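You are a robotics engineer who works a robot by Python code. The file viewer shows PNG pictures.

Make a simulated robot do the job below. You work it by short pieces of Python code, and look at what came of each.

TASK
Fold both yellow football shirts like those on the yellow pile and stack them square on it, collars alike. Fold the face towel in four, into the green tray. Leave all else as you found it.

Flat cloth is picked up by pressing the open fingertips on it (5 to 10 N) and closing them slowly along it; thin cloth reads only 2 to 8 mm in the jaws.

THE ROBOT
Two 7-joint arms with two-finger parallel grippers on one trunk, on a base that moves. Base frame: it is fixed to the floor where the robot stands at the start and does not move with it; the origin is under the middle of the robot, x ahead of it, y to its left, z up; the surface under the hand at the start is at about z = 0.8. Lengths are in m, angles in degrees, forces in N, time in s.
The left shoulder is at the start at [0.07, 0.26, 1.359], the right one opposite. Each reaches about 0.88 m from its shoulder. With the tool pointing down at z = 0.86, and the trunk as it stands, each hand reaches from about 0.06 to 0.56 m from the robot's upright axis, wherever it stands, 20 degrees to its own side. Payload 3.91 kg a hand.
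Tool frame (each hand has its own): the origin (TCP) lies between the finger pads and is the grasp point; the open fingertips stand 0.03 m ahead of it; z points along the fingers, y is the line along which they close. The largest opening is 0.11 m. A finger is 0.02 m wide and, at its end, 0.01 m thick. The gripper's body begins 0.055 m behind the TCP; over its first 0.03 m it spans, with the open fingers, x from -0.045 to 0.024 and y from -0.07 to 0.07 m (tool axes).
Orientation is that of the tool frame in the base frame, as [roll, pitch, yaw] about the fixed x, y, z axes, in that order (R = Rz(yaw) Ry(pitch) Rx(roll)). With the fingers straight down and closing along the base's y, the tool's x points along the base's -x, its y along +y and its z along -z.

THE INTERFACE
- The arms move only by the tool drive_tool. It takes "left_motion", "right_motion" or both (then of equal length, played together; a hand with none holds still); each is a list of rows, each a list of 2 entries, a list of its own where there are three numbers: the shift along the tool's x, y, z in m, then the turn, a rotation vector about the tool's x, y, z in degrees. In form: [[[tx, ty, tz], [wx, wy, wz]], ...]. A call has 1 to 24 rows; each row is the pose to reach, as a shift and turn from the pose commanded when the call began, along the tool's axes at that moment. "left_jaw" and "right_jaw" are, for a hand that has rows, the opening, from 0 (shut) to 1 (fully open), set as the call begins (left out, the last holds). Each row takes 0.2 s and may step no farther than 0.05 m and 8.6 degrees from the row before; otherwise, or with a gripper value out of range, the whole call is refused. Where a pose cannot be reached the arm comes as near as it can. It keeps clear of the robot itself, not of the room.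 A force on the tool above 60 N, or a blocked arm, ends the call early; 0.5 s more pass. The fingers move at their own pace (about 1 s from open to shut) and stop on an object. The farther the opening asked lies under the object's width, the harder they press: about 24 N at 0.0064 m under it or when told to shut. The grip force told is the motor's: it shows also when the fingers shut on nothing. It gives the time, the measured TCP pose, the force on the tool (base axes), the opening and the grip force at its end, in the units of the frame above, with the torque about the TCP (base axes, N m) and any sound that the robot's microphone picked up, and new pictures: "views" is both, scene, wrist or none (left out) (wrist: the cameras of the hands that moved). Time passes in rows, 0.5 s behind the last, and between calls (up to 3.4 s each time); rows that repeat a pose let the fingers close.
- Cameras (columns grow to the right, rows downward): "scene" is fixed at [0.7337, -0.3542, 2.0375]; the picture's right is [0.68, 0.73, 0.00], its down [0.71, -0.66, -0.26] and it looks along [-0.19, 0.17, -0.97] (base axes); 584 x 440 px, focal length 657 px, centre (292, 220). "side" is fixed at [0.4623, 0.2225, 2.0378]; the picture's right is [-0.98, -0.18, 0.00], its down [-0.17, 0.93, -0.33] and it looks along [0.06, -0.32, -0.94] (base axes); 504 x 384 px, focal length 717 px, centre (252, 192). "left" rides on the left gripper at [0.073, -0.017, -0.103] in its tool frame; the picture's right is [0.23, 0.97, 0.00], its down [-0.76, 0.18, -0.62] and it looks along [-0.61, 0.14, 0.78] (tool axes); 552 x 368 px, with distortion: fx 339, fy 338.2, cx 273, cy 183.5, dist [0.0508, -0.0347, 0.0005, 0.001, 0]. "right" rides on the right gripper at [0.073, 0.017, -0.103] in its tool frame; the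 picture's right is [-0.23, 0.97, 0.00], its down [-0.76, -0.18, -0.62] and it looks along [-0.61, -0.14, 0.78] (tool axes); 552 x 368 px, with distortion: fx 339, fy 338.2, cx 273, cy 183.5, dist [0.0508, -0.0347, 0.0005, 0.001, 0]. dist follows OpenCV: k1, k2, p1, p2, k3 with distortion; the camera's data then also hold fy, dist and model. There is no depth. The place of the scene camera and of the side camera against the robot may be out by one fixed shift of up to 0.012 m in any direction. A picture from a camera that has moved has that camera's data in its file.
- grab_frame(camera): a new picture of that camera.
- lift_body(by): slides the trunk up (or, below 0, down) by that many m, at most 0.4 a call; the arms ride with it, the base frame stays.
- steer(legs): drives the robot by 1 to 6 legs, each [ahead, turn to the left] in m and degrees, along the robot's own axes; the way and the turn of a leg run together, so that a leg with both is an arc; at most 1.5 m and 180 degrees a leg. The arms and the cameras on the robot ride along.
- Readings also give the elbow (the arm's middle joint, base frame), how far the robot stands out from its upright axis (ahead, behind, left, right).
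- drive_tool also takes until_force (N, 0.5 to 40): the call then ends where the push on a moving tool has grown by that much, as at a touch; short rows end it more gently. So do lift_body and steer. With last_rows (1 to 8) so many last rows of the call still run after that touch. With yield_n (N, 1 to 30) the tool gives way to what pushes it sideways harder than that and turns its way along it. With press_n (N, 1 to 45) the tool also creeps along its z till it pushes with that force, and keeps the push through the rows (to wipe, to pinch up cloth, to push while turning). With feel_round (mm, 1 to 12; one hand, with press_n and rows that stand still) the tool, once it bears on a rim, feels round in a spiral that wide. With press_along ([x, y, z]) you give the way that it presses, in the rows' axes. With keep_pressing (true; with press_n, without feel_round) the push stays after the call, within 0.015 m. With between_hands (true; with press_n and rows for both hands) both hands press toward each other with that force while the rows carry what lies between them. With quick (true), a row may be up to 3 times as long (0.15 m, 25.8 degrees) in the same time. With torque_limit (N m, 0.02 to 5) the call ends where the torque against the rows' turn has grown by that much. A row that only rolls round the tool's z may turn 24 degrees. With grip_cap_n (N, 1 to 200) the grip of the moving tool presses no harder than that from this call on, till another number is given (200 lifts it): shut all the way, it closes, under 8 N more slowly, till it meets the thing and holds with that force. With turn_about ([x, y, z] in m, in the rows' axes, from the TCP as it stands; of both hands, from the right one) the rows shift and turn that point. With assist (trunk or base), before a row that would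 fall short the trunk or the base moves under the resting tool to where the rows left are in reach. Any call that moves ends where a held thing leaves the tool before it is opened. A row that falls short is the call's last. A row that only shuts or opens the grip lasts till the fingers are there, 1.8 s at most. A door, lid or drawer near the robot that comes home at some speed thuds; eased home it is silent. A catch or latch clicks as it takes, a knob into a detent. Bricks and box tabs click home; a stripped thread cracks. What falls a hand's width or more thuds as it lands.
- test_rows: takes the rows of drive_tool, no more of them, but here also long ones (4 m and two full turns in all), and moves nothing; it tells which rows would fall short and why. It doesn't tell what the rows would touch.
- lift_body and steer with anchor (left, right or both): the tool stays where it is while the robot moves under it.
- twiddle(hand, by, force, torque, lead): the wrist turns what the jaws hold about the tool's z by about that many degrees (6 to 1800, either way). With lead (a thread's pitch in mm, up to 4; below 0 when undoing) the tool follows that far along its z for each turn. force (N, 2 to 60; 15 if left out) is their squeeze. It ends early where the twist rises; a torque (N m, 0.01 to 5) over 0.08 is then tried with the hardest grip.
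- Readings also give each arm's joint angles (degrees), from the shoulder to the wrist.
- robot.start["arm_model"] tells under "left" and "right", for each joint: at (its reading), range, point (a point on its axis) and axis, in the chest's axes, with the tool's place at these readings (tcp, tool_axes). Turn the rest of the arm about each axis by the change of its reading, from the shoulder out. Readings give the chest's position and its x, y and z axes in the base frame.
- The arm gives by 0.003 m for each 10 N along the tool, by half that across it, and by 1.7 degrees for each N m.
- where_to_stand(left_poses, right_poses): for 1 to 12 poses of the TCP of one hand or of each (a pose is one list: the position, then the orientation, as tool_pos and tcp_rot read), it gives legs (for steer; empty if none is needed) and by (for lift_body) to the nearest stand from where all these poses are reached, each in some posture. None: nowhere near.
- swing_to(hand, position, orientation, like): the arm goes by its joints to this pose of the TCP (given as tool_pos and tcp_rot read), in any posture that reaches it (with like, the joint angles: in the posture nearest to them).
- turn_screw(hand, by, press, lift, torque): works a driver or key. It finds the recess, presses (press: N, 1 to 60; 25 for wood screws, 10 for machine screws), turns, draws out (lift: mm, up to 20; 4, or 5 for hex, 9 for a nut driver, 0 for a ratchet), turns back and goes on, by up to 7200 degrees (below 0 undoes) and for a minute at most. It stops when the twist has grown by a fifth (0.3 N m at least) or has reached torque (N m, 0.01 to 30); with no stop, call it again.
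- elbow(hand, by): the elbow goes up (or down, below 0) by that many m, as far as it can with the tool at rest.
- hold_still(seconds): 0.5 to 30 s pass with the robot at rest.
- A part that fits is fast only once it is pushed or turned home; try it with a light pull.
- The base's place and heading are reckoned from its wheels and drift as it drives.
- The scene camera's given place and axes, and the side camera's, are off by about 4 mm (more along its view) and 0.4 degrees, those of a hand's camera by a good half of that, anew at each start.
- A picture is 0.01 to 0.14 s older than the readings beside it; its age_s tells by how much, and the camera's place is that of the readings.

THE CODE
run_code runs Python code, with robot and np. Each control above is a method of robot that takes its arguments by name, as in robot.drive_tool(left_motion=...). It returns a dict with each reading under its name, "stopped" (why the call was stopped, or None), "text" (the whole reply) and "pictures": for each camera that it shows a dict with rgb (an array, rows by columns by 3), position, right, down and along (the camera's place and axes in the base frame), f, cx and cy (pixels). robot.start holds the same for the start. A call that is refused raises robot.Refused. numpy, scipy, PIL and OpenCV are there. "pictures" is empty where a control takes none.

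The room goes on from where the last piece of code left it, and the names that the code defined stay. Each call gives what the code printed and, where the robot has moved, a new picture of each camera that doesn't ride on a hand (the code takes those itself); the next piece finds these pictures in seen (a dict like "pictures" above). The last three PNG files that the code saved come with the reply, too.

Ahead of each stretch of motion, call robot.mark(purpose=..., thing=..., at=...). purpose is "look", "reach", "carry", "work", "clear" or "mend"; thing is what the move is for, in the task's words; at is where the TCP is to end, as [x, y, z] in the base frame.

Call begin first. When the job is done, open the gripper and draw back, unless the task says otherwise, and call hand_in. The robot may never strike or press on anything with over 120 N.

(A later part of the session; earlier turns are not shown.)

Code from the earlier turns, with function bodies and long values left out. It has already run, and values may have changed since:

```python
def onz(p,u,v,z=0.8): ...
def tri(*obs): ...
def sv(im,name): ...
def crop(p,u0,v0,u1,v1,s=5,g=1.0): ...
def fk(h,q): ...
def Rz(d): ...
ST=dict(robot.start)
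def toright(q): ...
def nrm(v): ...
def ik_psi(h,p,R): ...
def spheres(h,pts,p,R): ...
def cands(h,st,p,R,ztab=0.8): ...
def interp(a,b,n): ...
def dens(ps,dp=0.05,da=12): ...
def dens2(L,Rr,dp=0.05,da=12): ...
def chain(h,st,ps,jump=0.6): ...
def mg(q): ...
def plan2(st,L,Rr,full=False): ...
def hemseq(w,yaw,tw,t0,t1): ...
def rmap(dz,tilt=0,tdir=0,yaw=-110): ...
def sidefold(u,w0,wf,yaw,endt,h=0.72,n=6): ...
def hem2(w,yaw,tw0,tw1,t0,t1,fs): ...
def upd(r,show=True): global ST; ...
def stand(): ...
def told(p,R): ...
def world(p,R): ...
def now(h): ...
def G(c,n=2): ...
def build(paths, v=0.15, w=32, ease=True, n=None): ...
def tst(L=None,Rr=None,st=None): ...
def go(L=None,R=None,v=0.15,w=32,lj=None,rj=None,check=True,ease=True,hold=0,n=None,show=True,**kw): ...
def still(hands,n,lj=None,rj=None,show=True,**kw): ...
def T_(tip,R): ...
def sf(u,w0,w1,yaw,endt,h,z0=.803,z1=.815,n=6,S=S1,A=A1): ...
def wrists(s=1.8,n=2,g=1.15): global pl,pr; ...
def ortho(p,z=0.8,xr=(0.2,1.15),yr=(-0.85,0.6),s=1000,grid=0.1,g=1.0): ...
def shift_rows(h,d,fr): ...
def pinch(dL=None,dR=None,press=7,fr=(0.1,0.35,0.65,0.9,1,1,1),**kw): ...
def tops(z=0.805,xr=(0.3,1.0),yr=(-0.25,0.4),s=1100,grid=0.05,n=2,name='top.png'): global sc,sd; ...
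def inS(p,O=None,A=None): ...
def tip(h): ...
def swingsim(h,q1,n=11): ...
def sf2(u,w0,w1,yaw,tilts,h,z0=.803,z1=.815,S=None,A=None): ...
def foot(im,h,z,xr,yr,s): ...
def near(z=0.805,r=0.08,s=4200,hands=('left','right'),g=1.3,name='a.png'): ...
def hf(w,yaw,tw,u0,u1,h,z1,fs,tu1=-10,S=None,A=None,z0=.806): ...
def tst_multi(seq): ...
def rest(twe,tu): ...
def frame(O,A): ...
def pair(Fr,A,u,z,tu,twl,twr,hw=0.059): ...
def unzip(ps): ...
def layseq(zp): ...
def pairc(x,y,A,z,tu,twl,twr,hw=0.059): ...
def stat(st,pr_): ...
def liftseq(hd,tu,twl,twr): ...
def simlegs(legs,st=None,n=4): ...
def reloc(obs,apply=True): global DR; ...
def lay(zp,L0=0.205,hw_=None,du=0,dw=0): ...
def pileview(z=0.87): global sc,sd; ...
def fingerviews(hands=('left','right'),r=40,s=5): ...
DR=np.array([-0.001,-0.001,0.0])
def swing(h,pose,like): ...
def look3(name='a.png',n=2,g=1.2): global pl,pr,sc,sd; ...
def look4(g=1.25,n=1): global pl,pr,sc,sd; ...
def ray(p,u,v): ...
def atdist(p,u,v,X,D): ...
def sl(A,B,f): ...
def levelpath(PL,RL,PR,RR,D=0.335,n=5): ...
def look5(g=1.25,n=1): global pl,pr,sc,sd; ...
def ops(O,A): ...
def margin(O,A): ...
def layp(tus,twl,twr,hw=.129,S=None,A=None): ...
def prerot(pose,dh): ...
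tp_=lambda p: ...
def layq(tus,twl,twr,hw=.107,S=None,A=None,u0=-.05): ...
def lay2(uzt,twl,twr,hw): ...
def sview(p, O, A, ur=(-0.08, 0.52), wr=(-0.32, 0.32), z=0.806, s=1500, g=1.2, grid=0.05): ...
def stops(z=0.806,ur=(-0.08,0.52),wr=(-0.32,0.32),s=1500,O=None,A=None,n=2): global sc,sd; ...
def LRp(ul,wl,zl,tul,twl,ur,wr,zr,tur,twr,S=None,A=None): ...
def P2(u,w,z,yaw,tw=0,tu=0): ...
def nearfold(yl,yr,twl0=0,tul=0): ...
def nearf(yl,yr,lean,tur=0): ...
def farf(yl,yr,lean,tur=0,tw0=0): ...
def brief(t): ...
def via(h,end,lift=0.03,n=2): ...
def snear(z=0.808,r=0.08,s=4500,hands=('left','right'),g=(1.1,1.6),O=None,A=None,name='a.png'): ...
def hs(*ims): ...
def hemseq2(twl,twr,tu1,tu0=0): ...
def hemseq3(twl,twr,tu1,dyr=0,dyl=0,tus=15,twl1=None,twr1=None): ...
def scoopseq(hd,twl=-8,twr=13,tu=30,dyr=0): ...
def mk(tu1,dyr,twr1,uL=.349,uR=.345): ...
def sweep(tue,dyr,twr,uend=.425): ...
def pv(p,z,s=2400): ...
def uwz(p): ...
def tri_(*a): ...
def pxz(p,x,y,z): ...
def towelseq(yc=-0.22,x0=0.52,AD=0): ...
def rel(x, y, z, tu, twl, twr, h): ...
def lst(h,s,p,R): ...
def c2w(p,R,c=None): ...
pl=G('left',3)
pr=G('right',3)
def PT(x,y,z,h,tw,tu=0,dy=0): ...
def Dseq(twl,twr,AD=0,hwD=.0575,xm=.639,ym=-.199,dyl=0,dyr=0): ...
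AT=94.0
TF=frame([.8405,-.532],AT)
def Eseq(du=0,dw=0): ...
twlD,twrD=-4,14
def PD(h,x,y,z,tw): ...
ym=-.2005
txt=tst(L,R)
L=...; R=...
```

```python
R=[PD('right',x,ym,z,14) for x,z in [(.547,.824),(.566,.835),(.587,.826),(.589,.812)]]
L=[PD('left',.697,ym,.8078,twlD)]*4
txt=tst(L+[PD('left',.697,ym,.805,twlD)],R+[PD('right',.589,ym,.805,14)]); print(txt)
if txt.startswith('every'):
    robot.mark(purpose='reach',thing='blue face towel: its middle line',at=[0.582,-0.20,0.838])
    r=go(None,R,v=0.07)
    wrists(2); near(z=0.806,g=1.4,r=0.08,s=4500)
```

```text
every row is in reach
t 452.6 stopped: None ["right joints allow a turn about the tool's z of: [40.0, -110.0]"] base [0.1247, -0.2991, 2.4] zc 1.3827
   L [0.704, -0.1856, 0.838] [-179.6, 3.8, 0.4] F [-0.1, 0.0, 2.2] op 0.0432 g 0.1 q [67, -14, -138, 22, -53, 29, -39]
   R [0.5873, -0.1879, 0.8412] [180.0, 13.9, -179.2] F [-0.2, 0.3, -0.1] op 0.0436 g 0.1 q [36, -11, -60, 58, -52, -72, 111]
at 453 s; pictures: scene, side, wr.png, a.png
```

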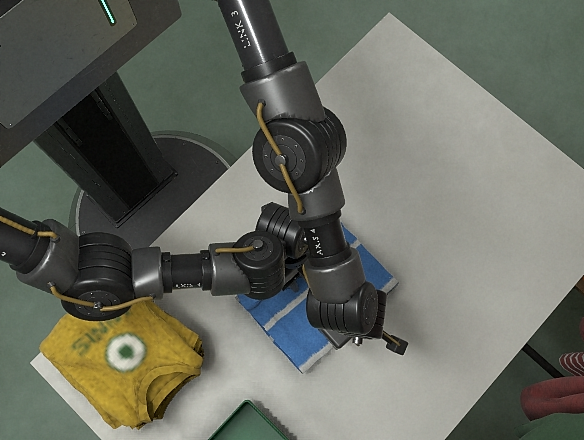

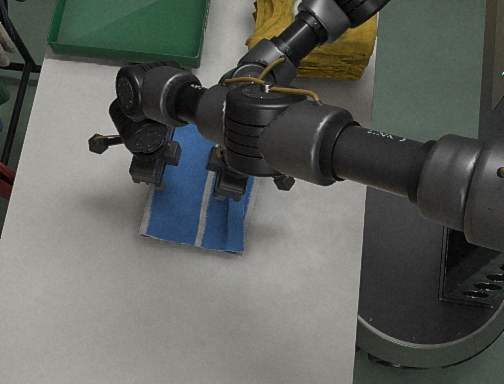

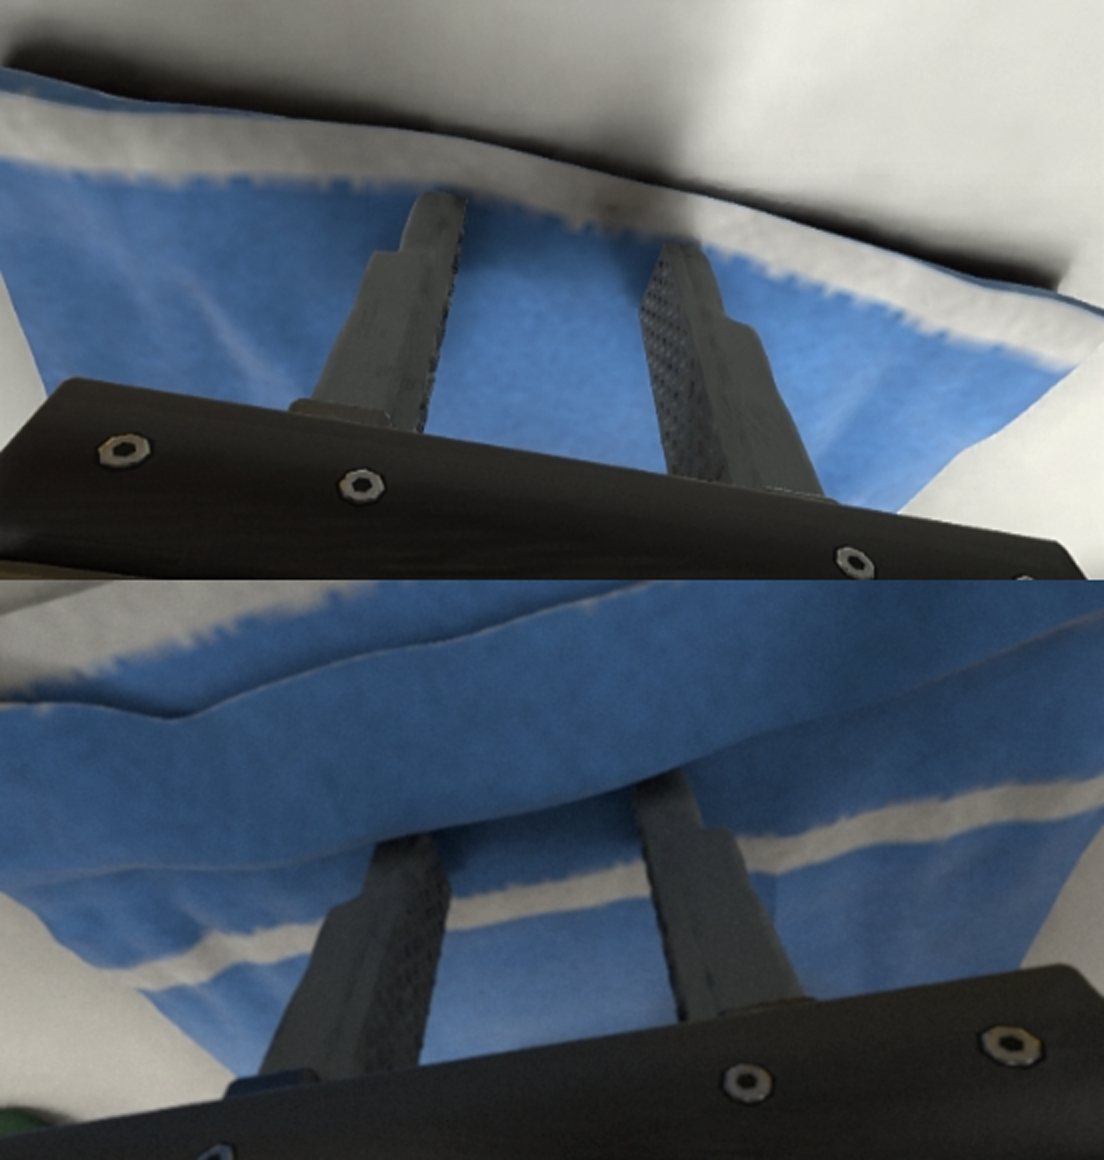

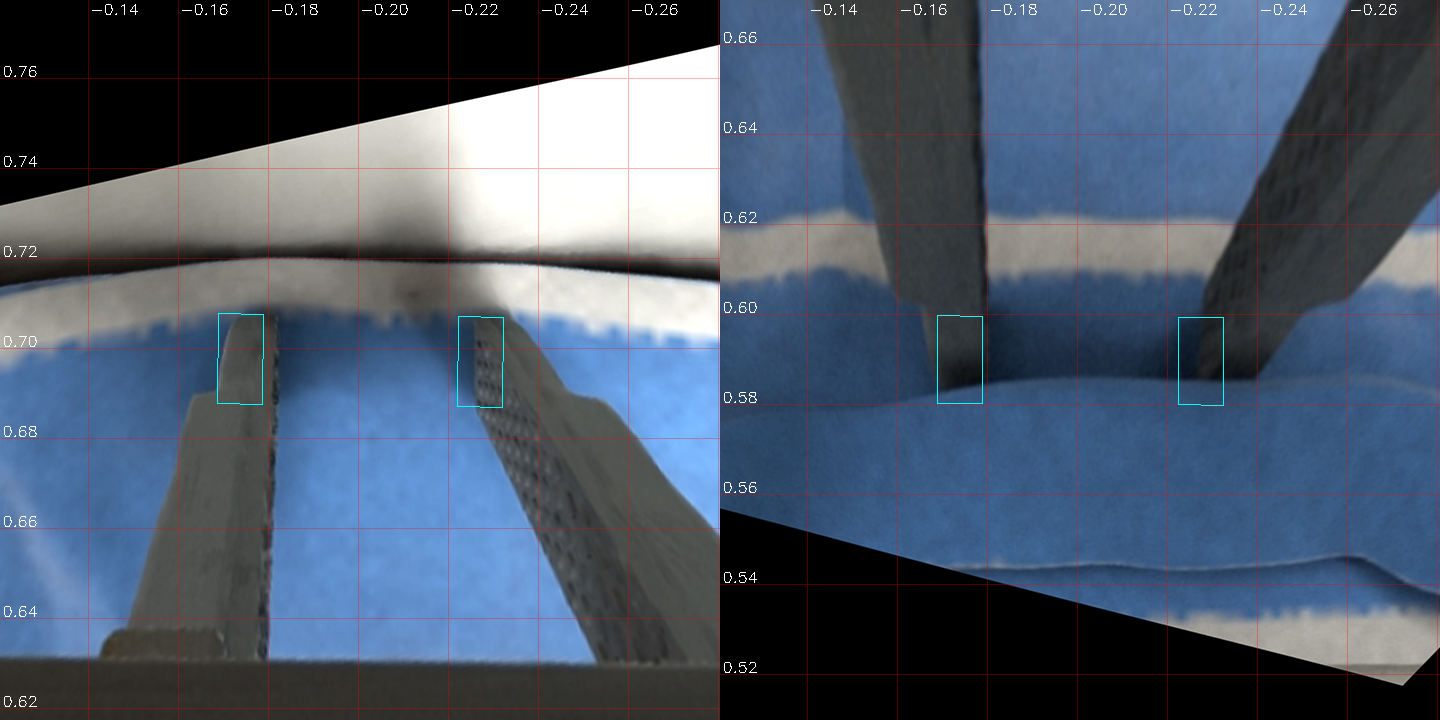

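```python
print(ST['right_elbow'],ST['left_elbow'])
q=np.radians(ST['right_joint angles']); p,R_,pts,_=fk('right',q); print([c2w(a,np.eye(3))[0].round(3) for a in pts])
xm=.643; h_=.054
def upseq(v=0):
    if v==0: return [pairc(xm,ym,-.5,.84,0,-4,14,h_),pairc(xm-.01,ym+.005,5,.91,0,-6,13,h_),pairc(xm-.01,ym-.015,45,.965,0,-11,12,h_),pairc(.65,-.29,90,.975,-15,-12,12,h_)]
    if v==1: return [pairc(xm,ym,-.5,.84,0,-4,14,h_),pairc(xm-.01,ym,12,.90,0,-8,14,h_),pairc(xm-.02,ym-.03,50,.955,0,-12,14,h_),pairc(.65,-.29,90,.975,-8,-13,13,h_)]
    if v==2: return [pairc(xm,ym,-.5,.84,0,-4,14,h_),pairc(xm-.01,ym,12,.90,8,-8,14,h_),pairc(xm-.02,ym-.03,50,.955,8,-12,14,h_),pairc(.65,-.29,90,.975,0,-13,13,h_)]
def Eseq(du=0,dw=0):
    F_=frame(TF(du,dw,0)[:2],AT)
    return [pair(F_,AT,u,z,t,-12,12,h_) for u,z,t in [(.05,.975,-15),(-.085,.96,-25),(-.09,.925,-30),(-.04,.90,-33),(.02,.86,-35),(.047,.825,-35),(.09,.88,-30)]]
for v in range(3):
    for s in [(.235,-.37,-12,1.383)]:
        print(v,brief(tst_multi([(stand(),*q) for q in upseq(v)]+[(s,*q) for q in Eseq()])))
```

```text
[0.429, -0.444, 1.097] [0.51, -0.1279, 1.219]
[array([ 0.189, -0.485,  1.383]), array([ 0.191, -0.557,  1.383]), array([ 0.257, -0.534,  1.293]), array([ 0.418, -0.454,  1.097]), array([ 0.557, -0.269,  1.055]), array([ 0.537, -0.201,  1.026]), array([ 0.55 , -0.201,  0.973])]
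0 OK
1 OK
2 left : row 5 (row 5: the arm would meet the other arm 0.02/12.0
at 453 s; pictures: scene, side
```

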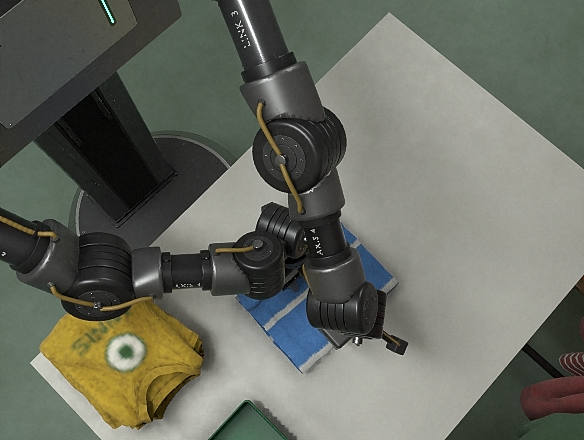

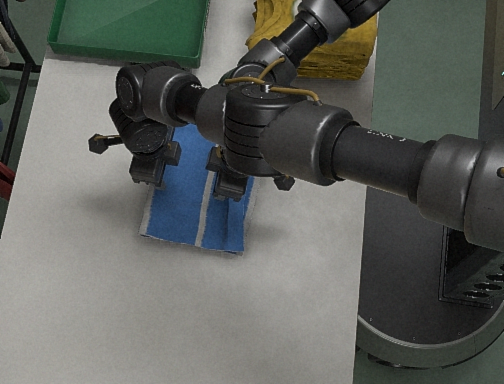

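```python
robot.mark(purpose='work',thing='blue face towel: pinch its middle line for the second fold',at=[0.64,-0.20,0.836])
r=still(('left','right'),3,press_n=7)
r=pinch(np.zeros(3),np.zeros(3),fr=(1,1,1,1,1,1,1),press=7)
wrists(2); print(tip('left'),tip('right'),ST['right_elbow'])
```

```text
t 453.6 stopped: None ["left joints allow a turn about the tool's z of: [140.0, -210.0]", "right joints allow a turn about the tool's z of: [40.0, -100.0]"] base [0.1247, -0.2991, 2.4] zc 1.3828
   L [0.7039, -0.1856, 0.8367] [-179.6, 3.8, 0.4] F [0.2, -0.3, 4.9] op 0.0432 g 0.0 q [66, -14, -140, 20, -52, 30, -38]
   R [0.5877, -0.1874, 0.8375] [179.9, 13.8, -179.1] F [-1.5, -0.4, 4.5] op 0.0436 g 0.0 q [37, -11, -61, 57, -50, -71, 111]
t 456.1 stopped: None ["left joints allow a turn about the tool's z of: [140.0, -210.0]", "right joints allow a turn about the tool's z of: [40.0, -110.0]"] base [0.1247, -0.2991, 2.4] zc 1.3827
   L [0.7042, -0.1862, 0.837] [-179.9, 4.0, 0.7] F [-0.5, 0.5, 8.0] op 0.0092 g 24.5 q [66, -15, -141, 19, -51, 32, -37]
   R [0.5882, -0.1866, 0.8377] [179.8, 14.4, -179.0] F [0.3, 0.8, 6.6] op 0.0086 g 24.2 q [37, -11, -61, 57, -50, -71, 110]
[ 0.6973 -0.2013  0.8071] [ 0.5909 -0.1993  0.8086] [0.43, -0.444, 1.098]
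at 456 s; pictures: scene, side, wr.png
```

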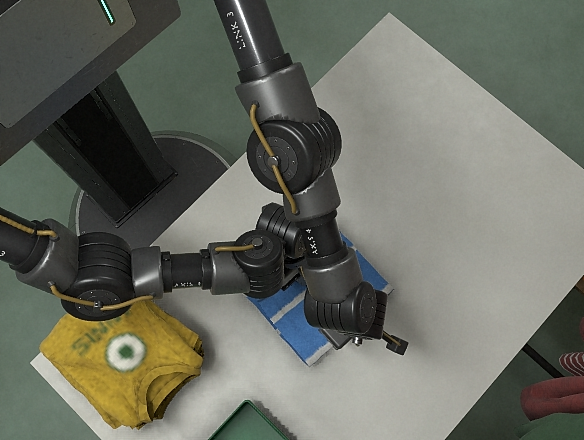

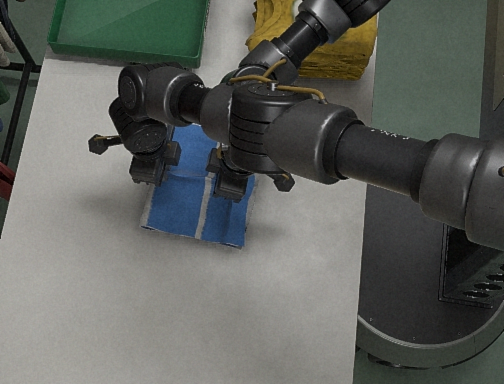

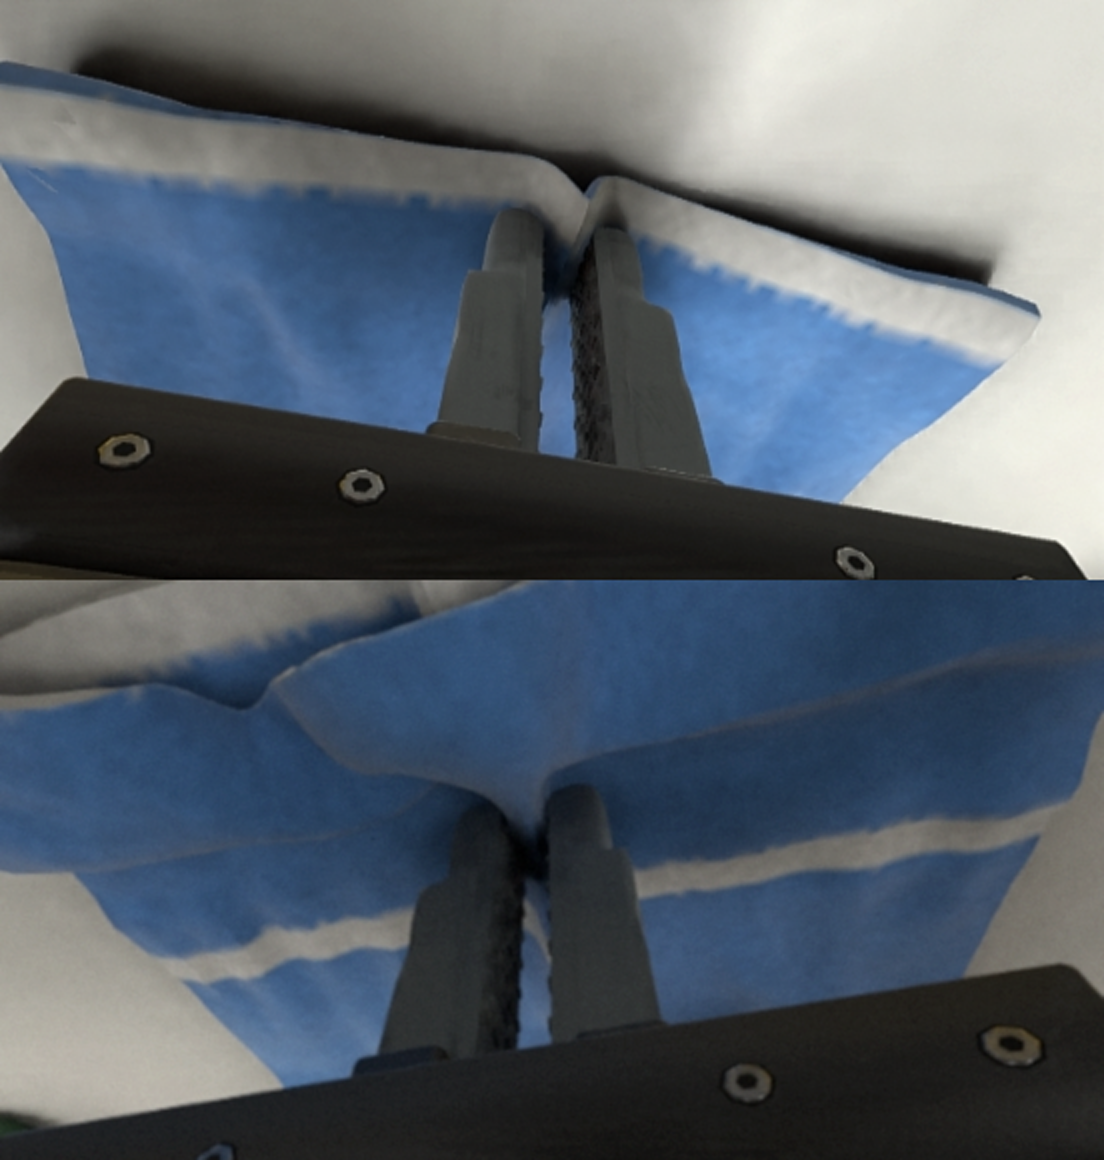

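```python
tl_,tr_=tip('left'),tip('right'); c=(tl_+tr_)/2; h_=np.linalg.norm((tl_-tr_)[:2])/2+0.0005; print(h_)
ps=[pairc(c[0],c[1],-.7,.84,0,-4,14,h_),pairc(c[0]-.008,c[1]+.003,4,.915,0,-6,13,h_),pairc(c[0]-.01,c[1]-.015,42,.965,0,-11,12,h_),pairc(.65,-.29,91,.975,-15,-12,12,h_)]
txt=tst(*unzip(ps)); print(txt)
if txt.startswith('every'):
    robot.mark(purpose='work',thing='blue face towel: second fold, lifted by its middle line',at=[0.643,-0.29,1.003])
    r=go(*unzip(ps),v=0.11,w=28,lj=0,rj=0,grip_cap_n=200)
    wrists(2); print(ST['right_elbow'],ST['left_elbow'])
    sc=G('scene',2); sd=G('side',2)
    sv(np.hstack([crop(sc,200,250,380,420,4.5,1.3),crop(sd,120,30,300,200,4.5,1.4)]),'a.png')
```

```text
0.0537246555741769
every row is in reach
t 461.9 stopped: None ["left joints allow a turn about the tool's z of: [260.0, -100.0]", "right joints allow a turn about the tool's z of: [100.0, -260.0]"] base [0.1247, -0.2991, 2.4] zc 1.3826
   L [0.6459, -0.2152, 1.0008] [164.3, 11.6, 88.7] F [0.4, -1.8, -0.2] op 0.0079 g 20.6 q [76, 18, -95, 98, -66, -26, 72]
   R [0.653, -0.3355, 1.0] [-165.4, 11.4, -85.0] F [-0.4, 1.2, -0.6] op 0.0076 g 22.3 q [86, 15, -112, 98, -54, -19, 78]
[0.5771, -0.609, 1.3451] [0.536, 0.068, 1.289]
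at 463 s; pictures: scene, side, wr.png, a.png
```

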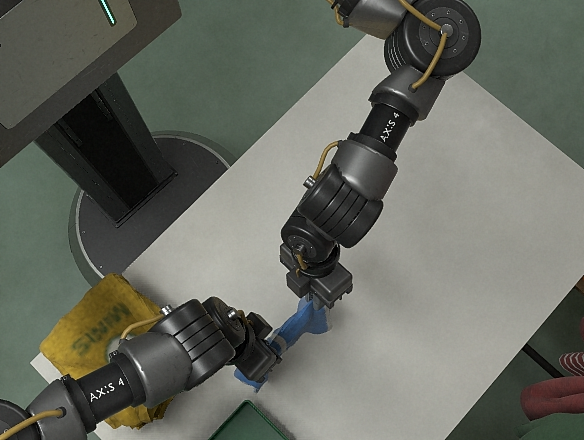

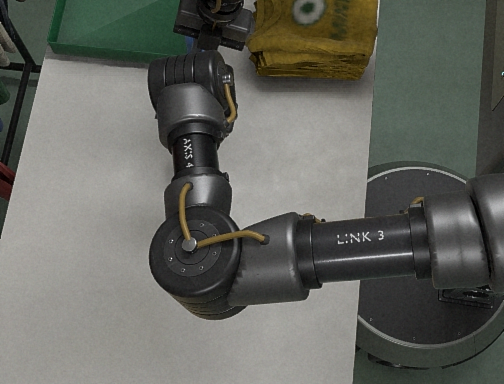

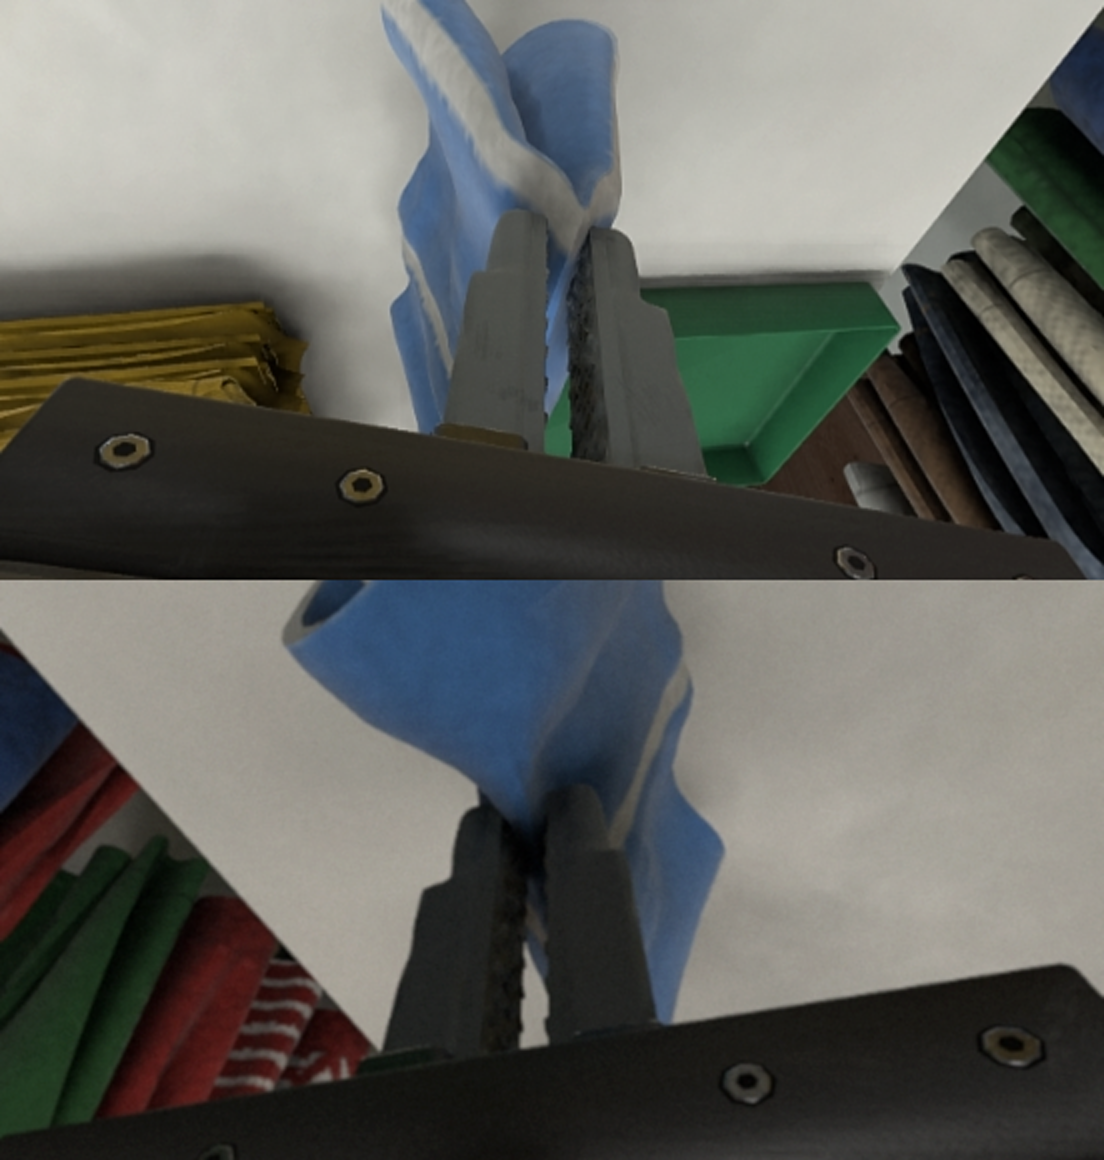

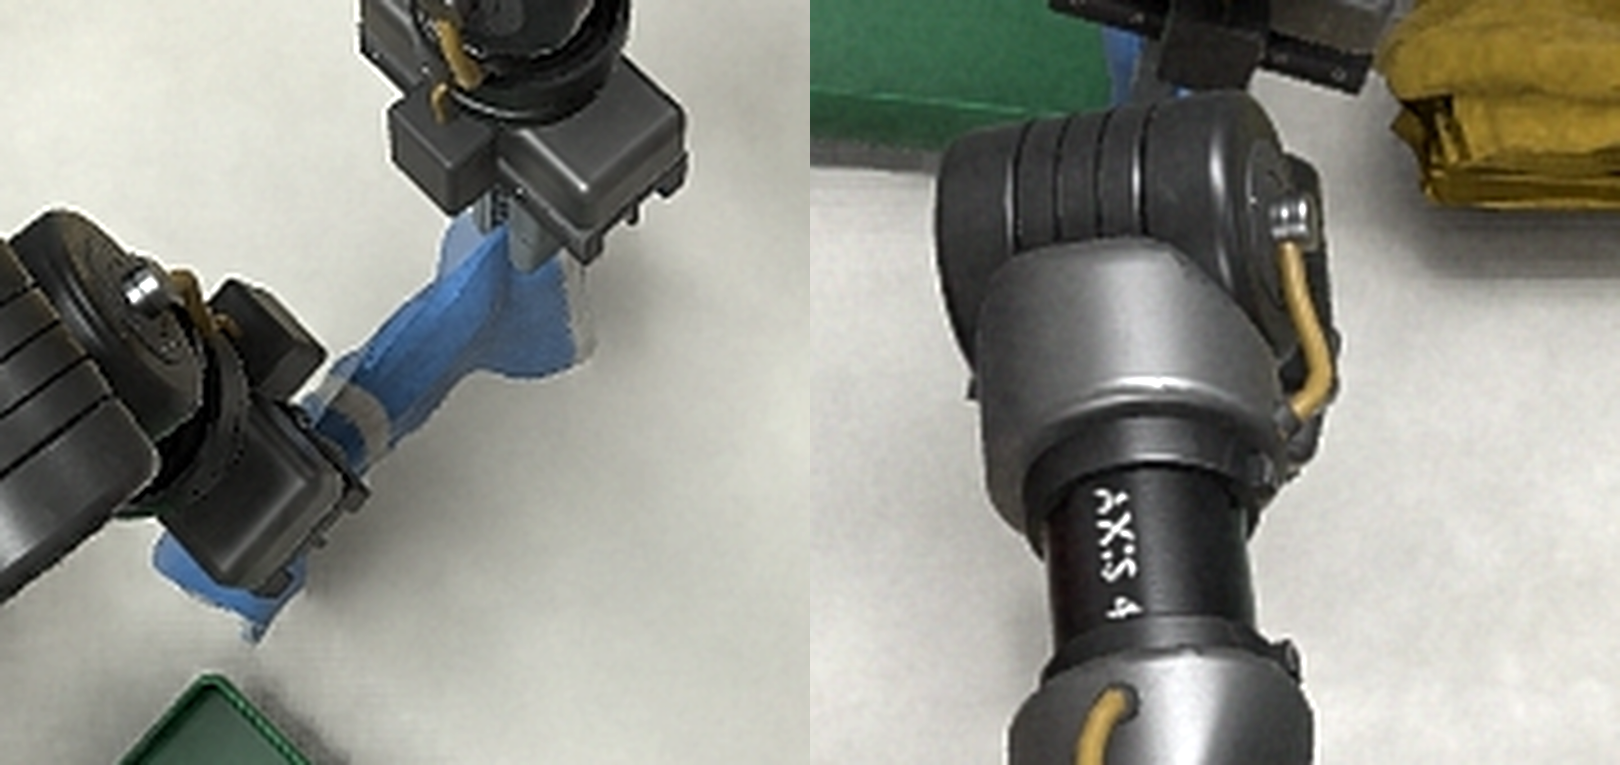

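```python
def Eseq(du=0,dw=0.019):
    F_=frame(TF(du,dw,0)[:2],AT)
    return [pair(F_,AT,u,z,t,-12,12,h_) for u,z,t in [(.05,.975,-15),(-.085,.96,-25),(-.09,.925,-30),(-.04,.90,-33),(.02,.86,-35),(.047,.825,-35),(.09,.88,-30)]]
c=stand(); b=world(np.array([c[0],c[1],0]),np.eye(3))[0]; s_=(b[0],b[1],c[2]-DR[2]); print(s_)
for legs in [[[0.125,-14]],[[0.125,-20]],[[0.125,-26]]]:
    S=simlegs(legs,s_); e=S[-1]
    rel_=Rz(-s_[2])@np.array([.63-s_[0],-.41-s_[1],0])
    print(legs,e,[ (Rz(h)@rel_+[x,y,0])[:2].round(3) for x,y,h in S])
    tb=told(np.array([e[0],e[1],0]),np.eye(3))[0]; s=(tb[0],tb[1],e[2]+DR[2],1.383)
    print('  ',[int(stat(s,[told(*a) for a in q])) for q in Eseq()],brief(tst_multi([(s,*q) for q in Eseq()])))
```

```text
(np.float64(0.11600534518624339), np.float64(-0.2984476556622267), np.float64(1.2368594614678565))
[[0.125, -14]] [  0.2401  -0.311  -12.7631] [array([ 0.653, -0.441]), array([ 0.675, -0.474]), array([ 0.694, -0.508]), array([ 0.712, -0.544])]
   [22, 23, 24, 26, 27, 26, 26] OK
[[0.125, -20]] [  0.2389  -0.3174 -18.7631] [array([ 0.65 , -0.455]), array([ 0.665, -0.502]), array([ 0.677, -0.549]), array([ 0.684, -0.598])]
   [26, 19, 20, 33, 35, 33, 32] OK
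[[0.125, -26]] [  0.2373  -0.3237 -24.7631] [array([ 0.645, -0.469]), array([ 0.654, -0.528]), array([ 0.656, -0.589]), array([ 0.65 , -0.649])]
   [27, 2, -1, 22, 32, 34, 32] right : row 3 (row 3: joint 3 at its end  0.013/2.0
at 463 s; pictures: scene, side
```

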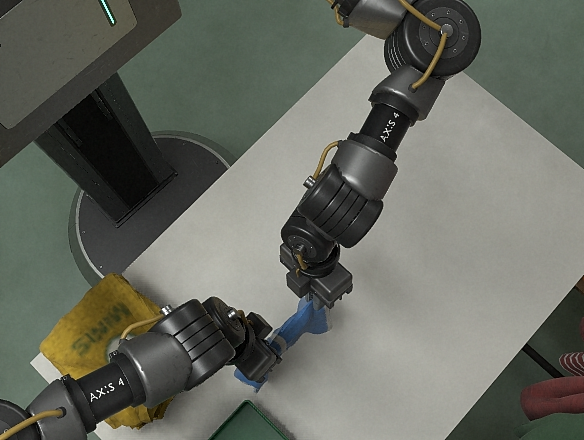

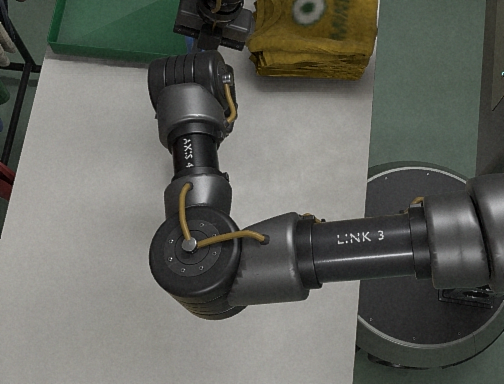

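```python
robot.mark(purpose='carry',thing='blue face towel, folded in four, into the green tray',at=[0.78,-0.517,0.85])
r=upd(robot.steer(legs=[[0.125,-16]]))
wrists(2)
sc=G('scene',2); sd=G('side',2)
sv(np.hstack([crop(sc,180,300,360,440,4.5,1.3),crop(sd,40,0,220,140,4.5,1.4)]),'a.png')
print(tip('left'),tip('right'))
```

```text
t 464.9 stopped: None [] base [0.2451, -0.305, -12.9] zc 1.3827
   L [0.7691, -0.37, 1.0008] [164.3, 11.7, 73.4] F [0.0, -1.6, 0.0] op 0.0076 g 20.4 q [76, 18, -95, 98, -66, -27, 72]
   R [0.7435, -0.4879, 1.0003] [-165.3, 11.2, -100.3] F [0.1, 1.0, -0.5] op 0.0076 g 22.6 q [86, 15, -112, 99, -54, -20, 78]
[ 0.7665 -0.3945  0.9725] [ 0.7411 -0.4998  0.9718]
at 469 s; pictures: scene, side, wr.png, a.png
```

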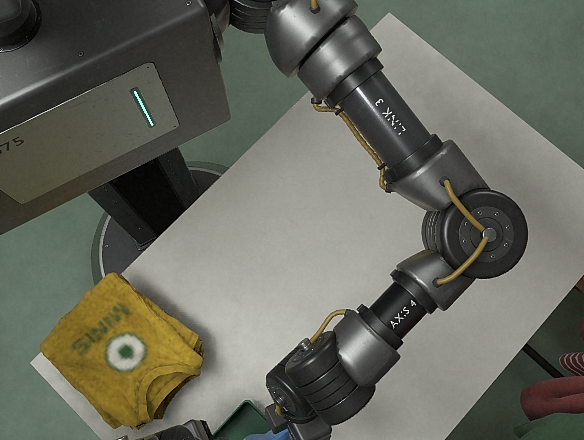

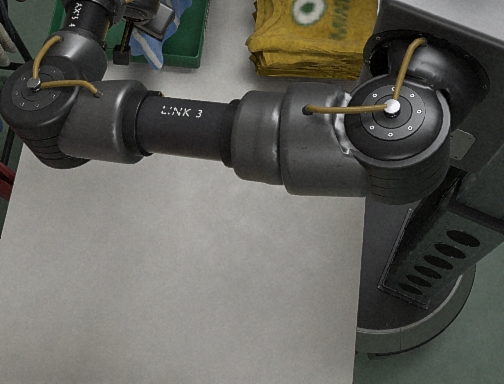

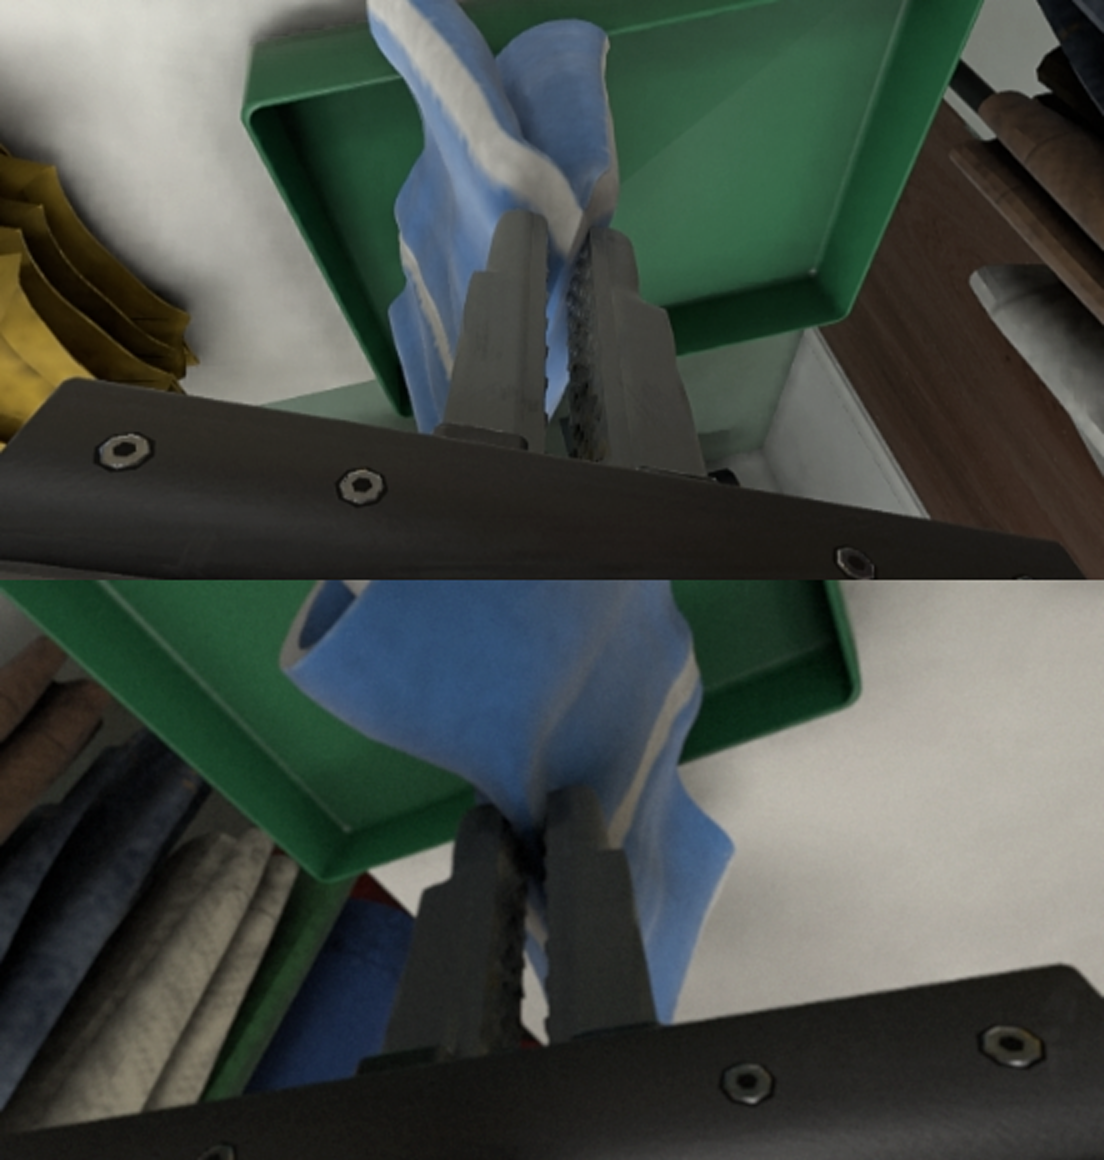

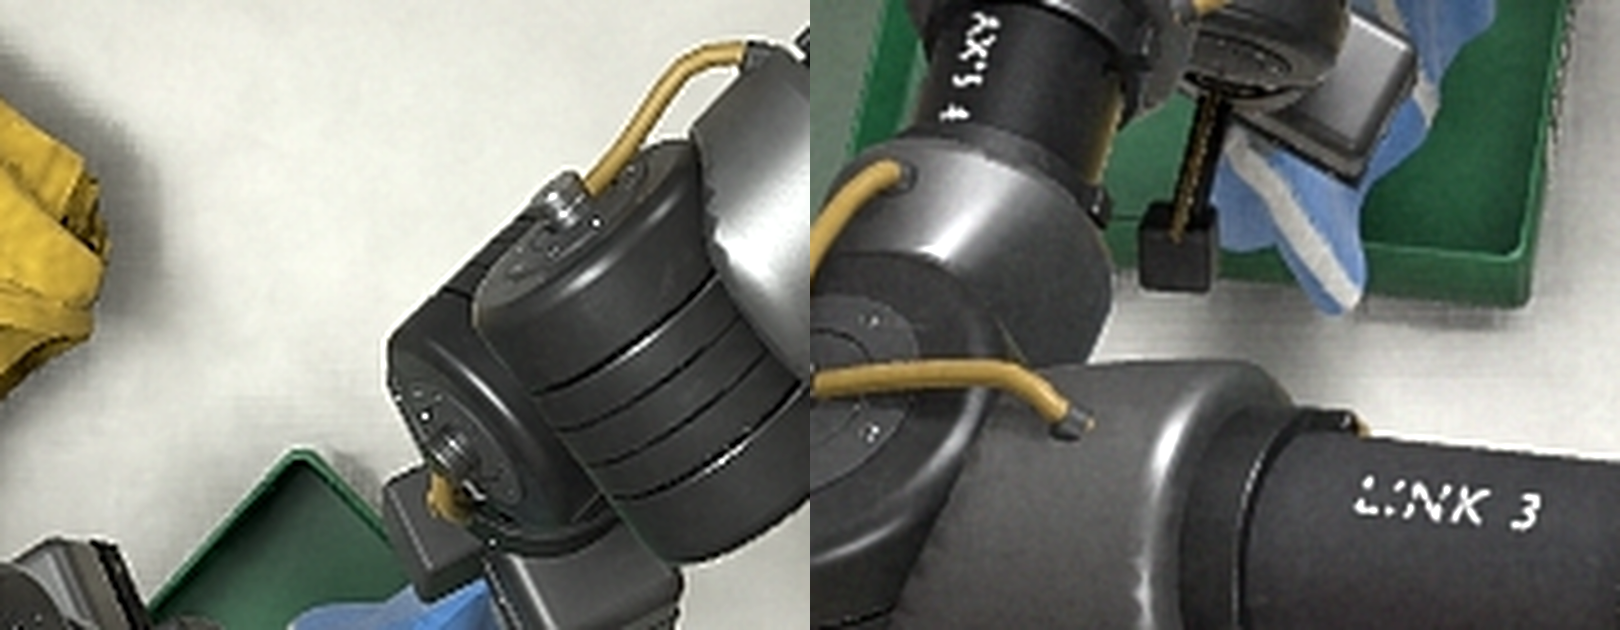

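```python
TO=[.8405,-.532]
def tw_(p): p=np.array(p); return np.r_[inS(p,TO,AT),p[2]].round(4)
print('near-left',tri((pl,242/2,115/2),(pr,858/2,120/2)))
for nm,p,a in [('NL',pl,(242,115)),('NL',pr,(858,120)),('FL',pr,(322,302)),('FR',pl,(848,320)),('NR',pl,(404,415))]:
    print(nm,onz(p,a[0]/2,a[1]/2,.838).round(4),tw_(onz(p,a[0]/2,a[1]/2,.838)))
for z in (.803,.806,.81): print(z,'floor FR',tw_(onz(pl,813/2,272/2,z)),'floor FL',tw_(onz(pr,347/2,249/2,z)))
tl_,tr_=tip('left'),tip('right'); cH=(tl_+tr_)/2; AH=np.degrees(np.arctan2(*(tl_-tr_)[1::-1])); print(cH,AH)
def hh(p): p=np.array(p); return np.r_[inS(p,cH[:2],AH),p[2]-cH[2]].round(3)
def S_(x,y): return (sd,40+(x-810)/4.5,y/4.5)
for nm,a,b in [('near half, left corner',(pl,378/2,0/2),S_(1350,305)),('far half, left corner',(pl,603/2,35/2),S_(1228,243)),('stripe end',(pl,403/2,240/2),(pr,690/2,90/2)),('stripe end',S_(1432,110),(pr,690/2,90/2)),('apex left',(pl,583/2,212/2),S_(1232,140))]:
    r_=tri(a,b); print(nm,hh(r_[0]),r_[1])
for dz in (0,-.01,-.02,-.03): print('ridge end right',dz,hh(onz(pr,283/2,80/2,cH[2]+dz)))
sv(np.vstack([pl['rgb'],pr['rgb']]),'b.png')
```

```text
near-left (array([ 0.6822, -0.4285,  0.8452]), [0.0018, 0.0018])
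NL [ 0.6821 -0.4332  0.838 ] [0.1512 0.1096 0.838 ]
NL [ 0.6806 -0.4231  0.838 ] [0.1519 0.1198 0.838 ]
FL [ 0.9731 -0.4043  0.838 ] [-0.1412  0.1182  0.838 ]
FR [ 0.9913 -0.6343  0.838 ] [-0.1433 -0.1126  0.838 ]
NR [ 0.6995 -0.6465  0.838 ] [ 0.1486 -0.1044  0.838 ]
0.803 floor FR [-0.1326 -0.0996  0.803 ] floor FL [-0.1315  0.1113  0.803 ]
0.806 floor FR [-0.1303 -0.0958  0.806 ] floor FL [-0.1282  0.1096  0.806 ]
0.81 floor FR [-0.1273 -0.0907  0.81  ] floor FL [-0.1239  0.1074  0.81  ]
[ 0.7538 -0.4471  0.9722] 76.46240906690961
near half, left corner [ 0.029  0.067 -0.091] [0.0033, 0.0033]
far half, left corner [0.055 0.161 0.123] [0.0039, 0.0039]
stripe end [ 0.02  -0.032 -0.101] [0.0024, 0.0024]
stripe end [ 0.019 -0.031 -0.102] [0.0029, 0.0029]
apex left [-0.009  0.065 -0.002] [0.0016, 0.0016]
ridge end right 0 [-0.039 -0.102  0.   ]
ridge end right -0.01 [-0.047 -0.097 -0.01 ]
ridge end right -0.02 [-0.055 -0.093 -0.02 ]
ridge end right -0.03 [-0.063 -0.088 -0.03 ]
at 469 s; pictures: b.png
```

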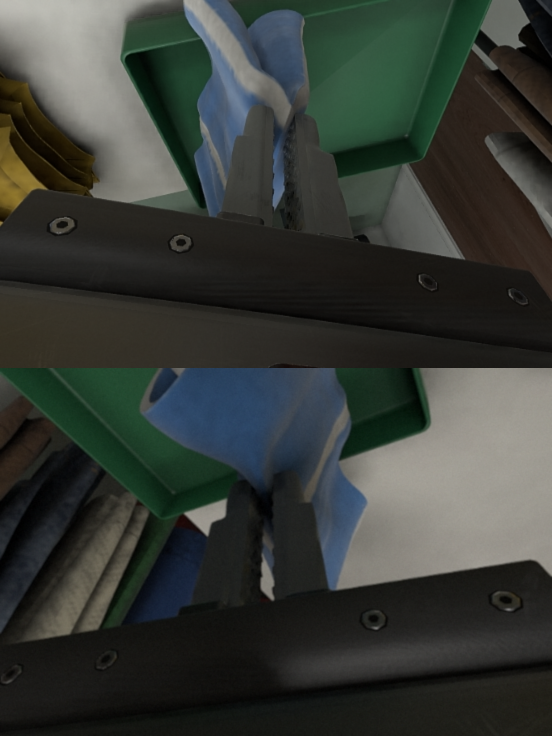

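```python
h_=np.linalg.norm((tl_-tr_)[:2])/2-0.0005
def EP(u,z,t,w=0.028,A=AT): return pair(frame(TF(0,w,0)[:2],A),A,u,z,t,-11,12,h_)
ps=[pairc(.83,-.49,86,.975,-27,-12,12,h_),EP(-.08,.96,-41),EP(-.097,.922,-45)]
ps2=[EP(*a) for a in [(-.085,.905,-45),(-.06,.896,-45),(-.025,.885,-45),(.012,.866,-42),(.04,.846,-38),(.058,.829,-35),(.09,.87,-35)]]
txt=tst(*unzip(ps+ps2)); print(txt,[int(stat(stand(),[told(*a) for a in q])) for q in ps+ps2])
if txt.startswith('every'):
    r=go(*unzip(ps),v=0.11,w=25,lj=0,rj=0,grip_cap_n=200)
    wrists(2); sd=G('side',2); sv(crop(sd,30,0,220,110,7,1.4),'a.png')
```

```text
every row is in reach [29, 30, 30, 29, 30, 30, 30, 29, 29, 30]
t 472.4 stopped: None ["left joints allow a turn about the tool's z of: [270.0, -240.0]", "right joints allow a turn about the tool's z of: [270.0, -220.0]"] base [0.245, -0.305, -12.9] zc 1.3833
   L [0.9207, -0.4205, 0.9422] [134.4, 7.5, 87.3] F [0.1, -0.5, -0.3] op 0.0073 g 19.4 q [71, 2, -110, 62, -36, -47, 62]
   R [0.9307, -0.5388, 0.9421] [-134.4, 8.5, -76.3] F [-0.8, -0.1, -0.8] op 0.0073 g 22.2 q [74, 12, -119, 58, -10, -10, 24]
at 473 s; pictures: scene, side, wr.png, a.png
```

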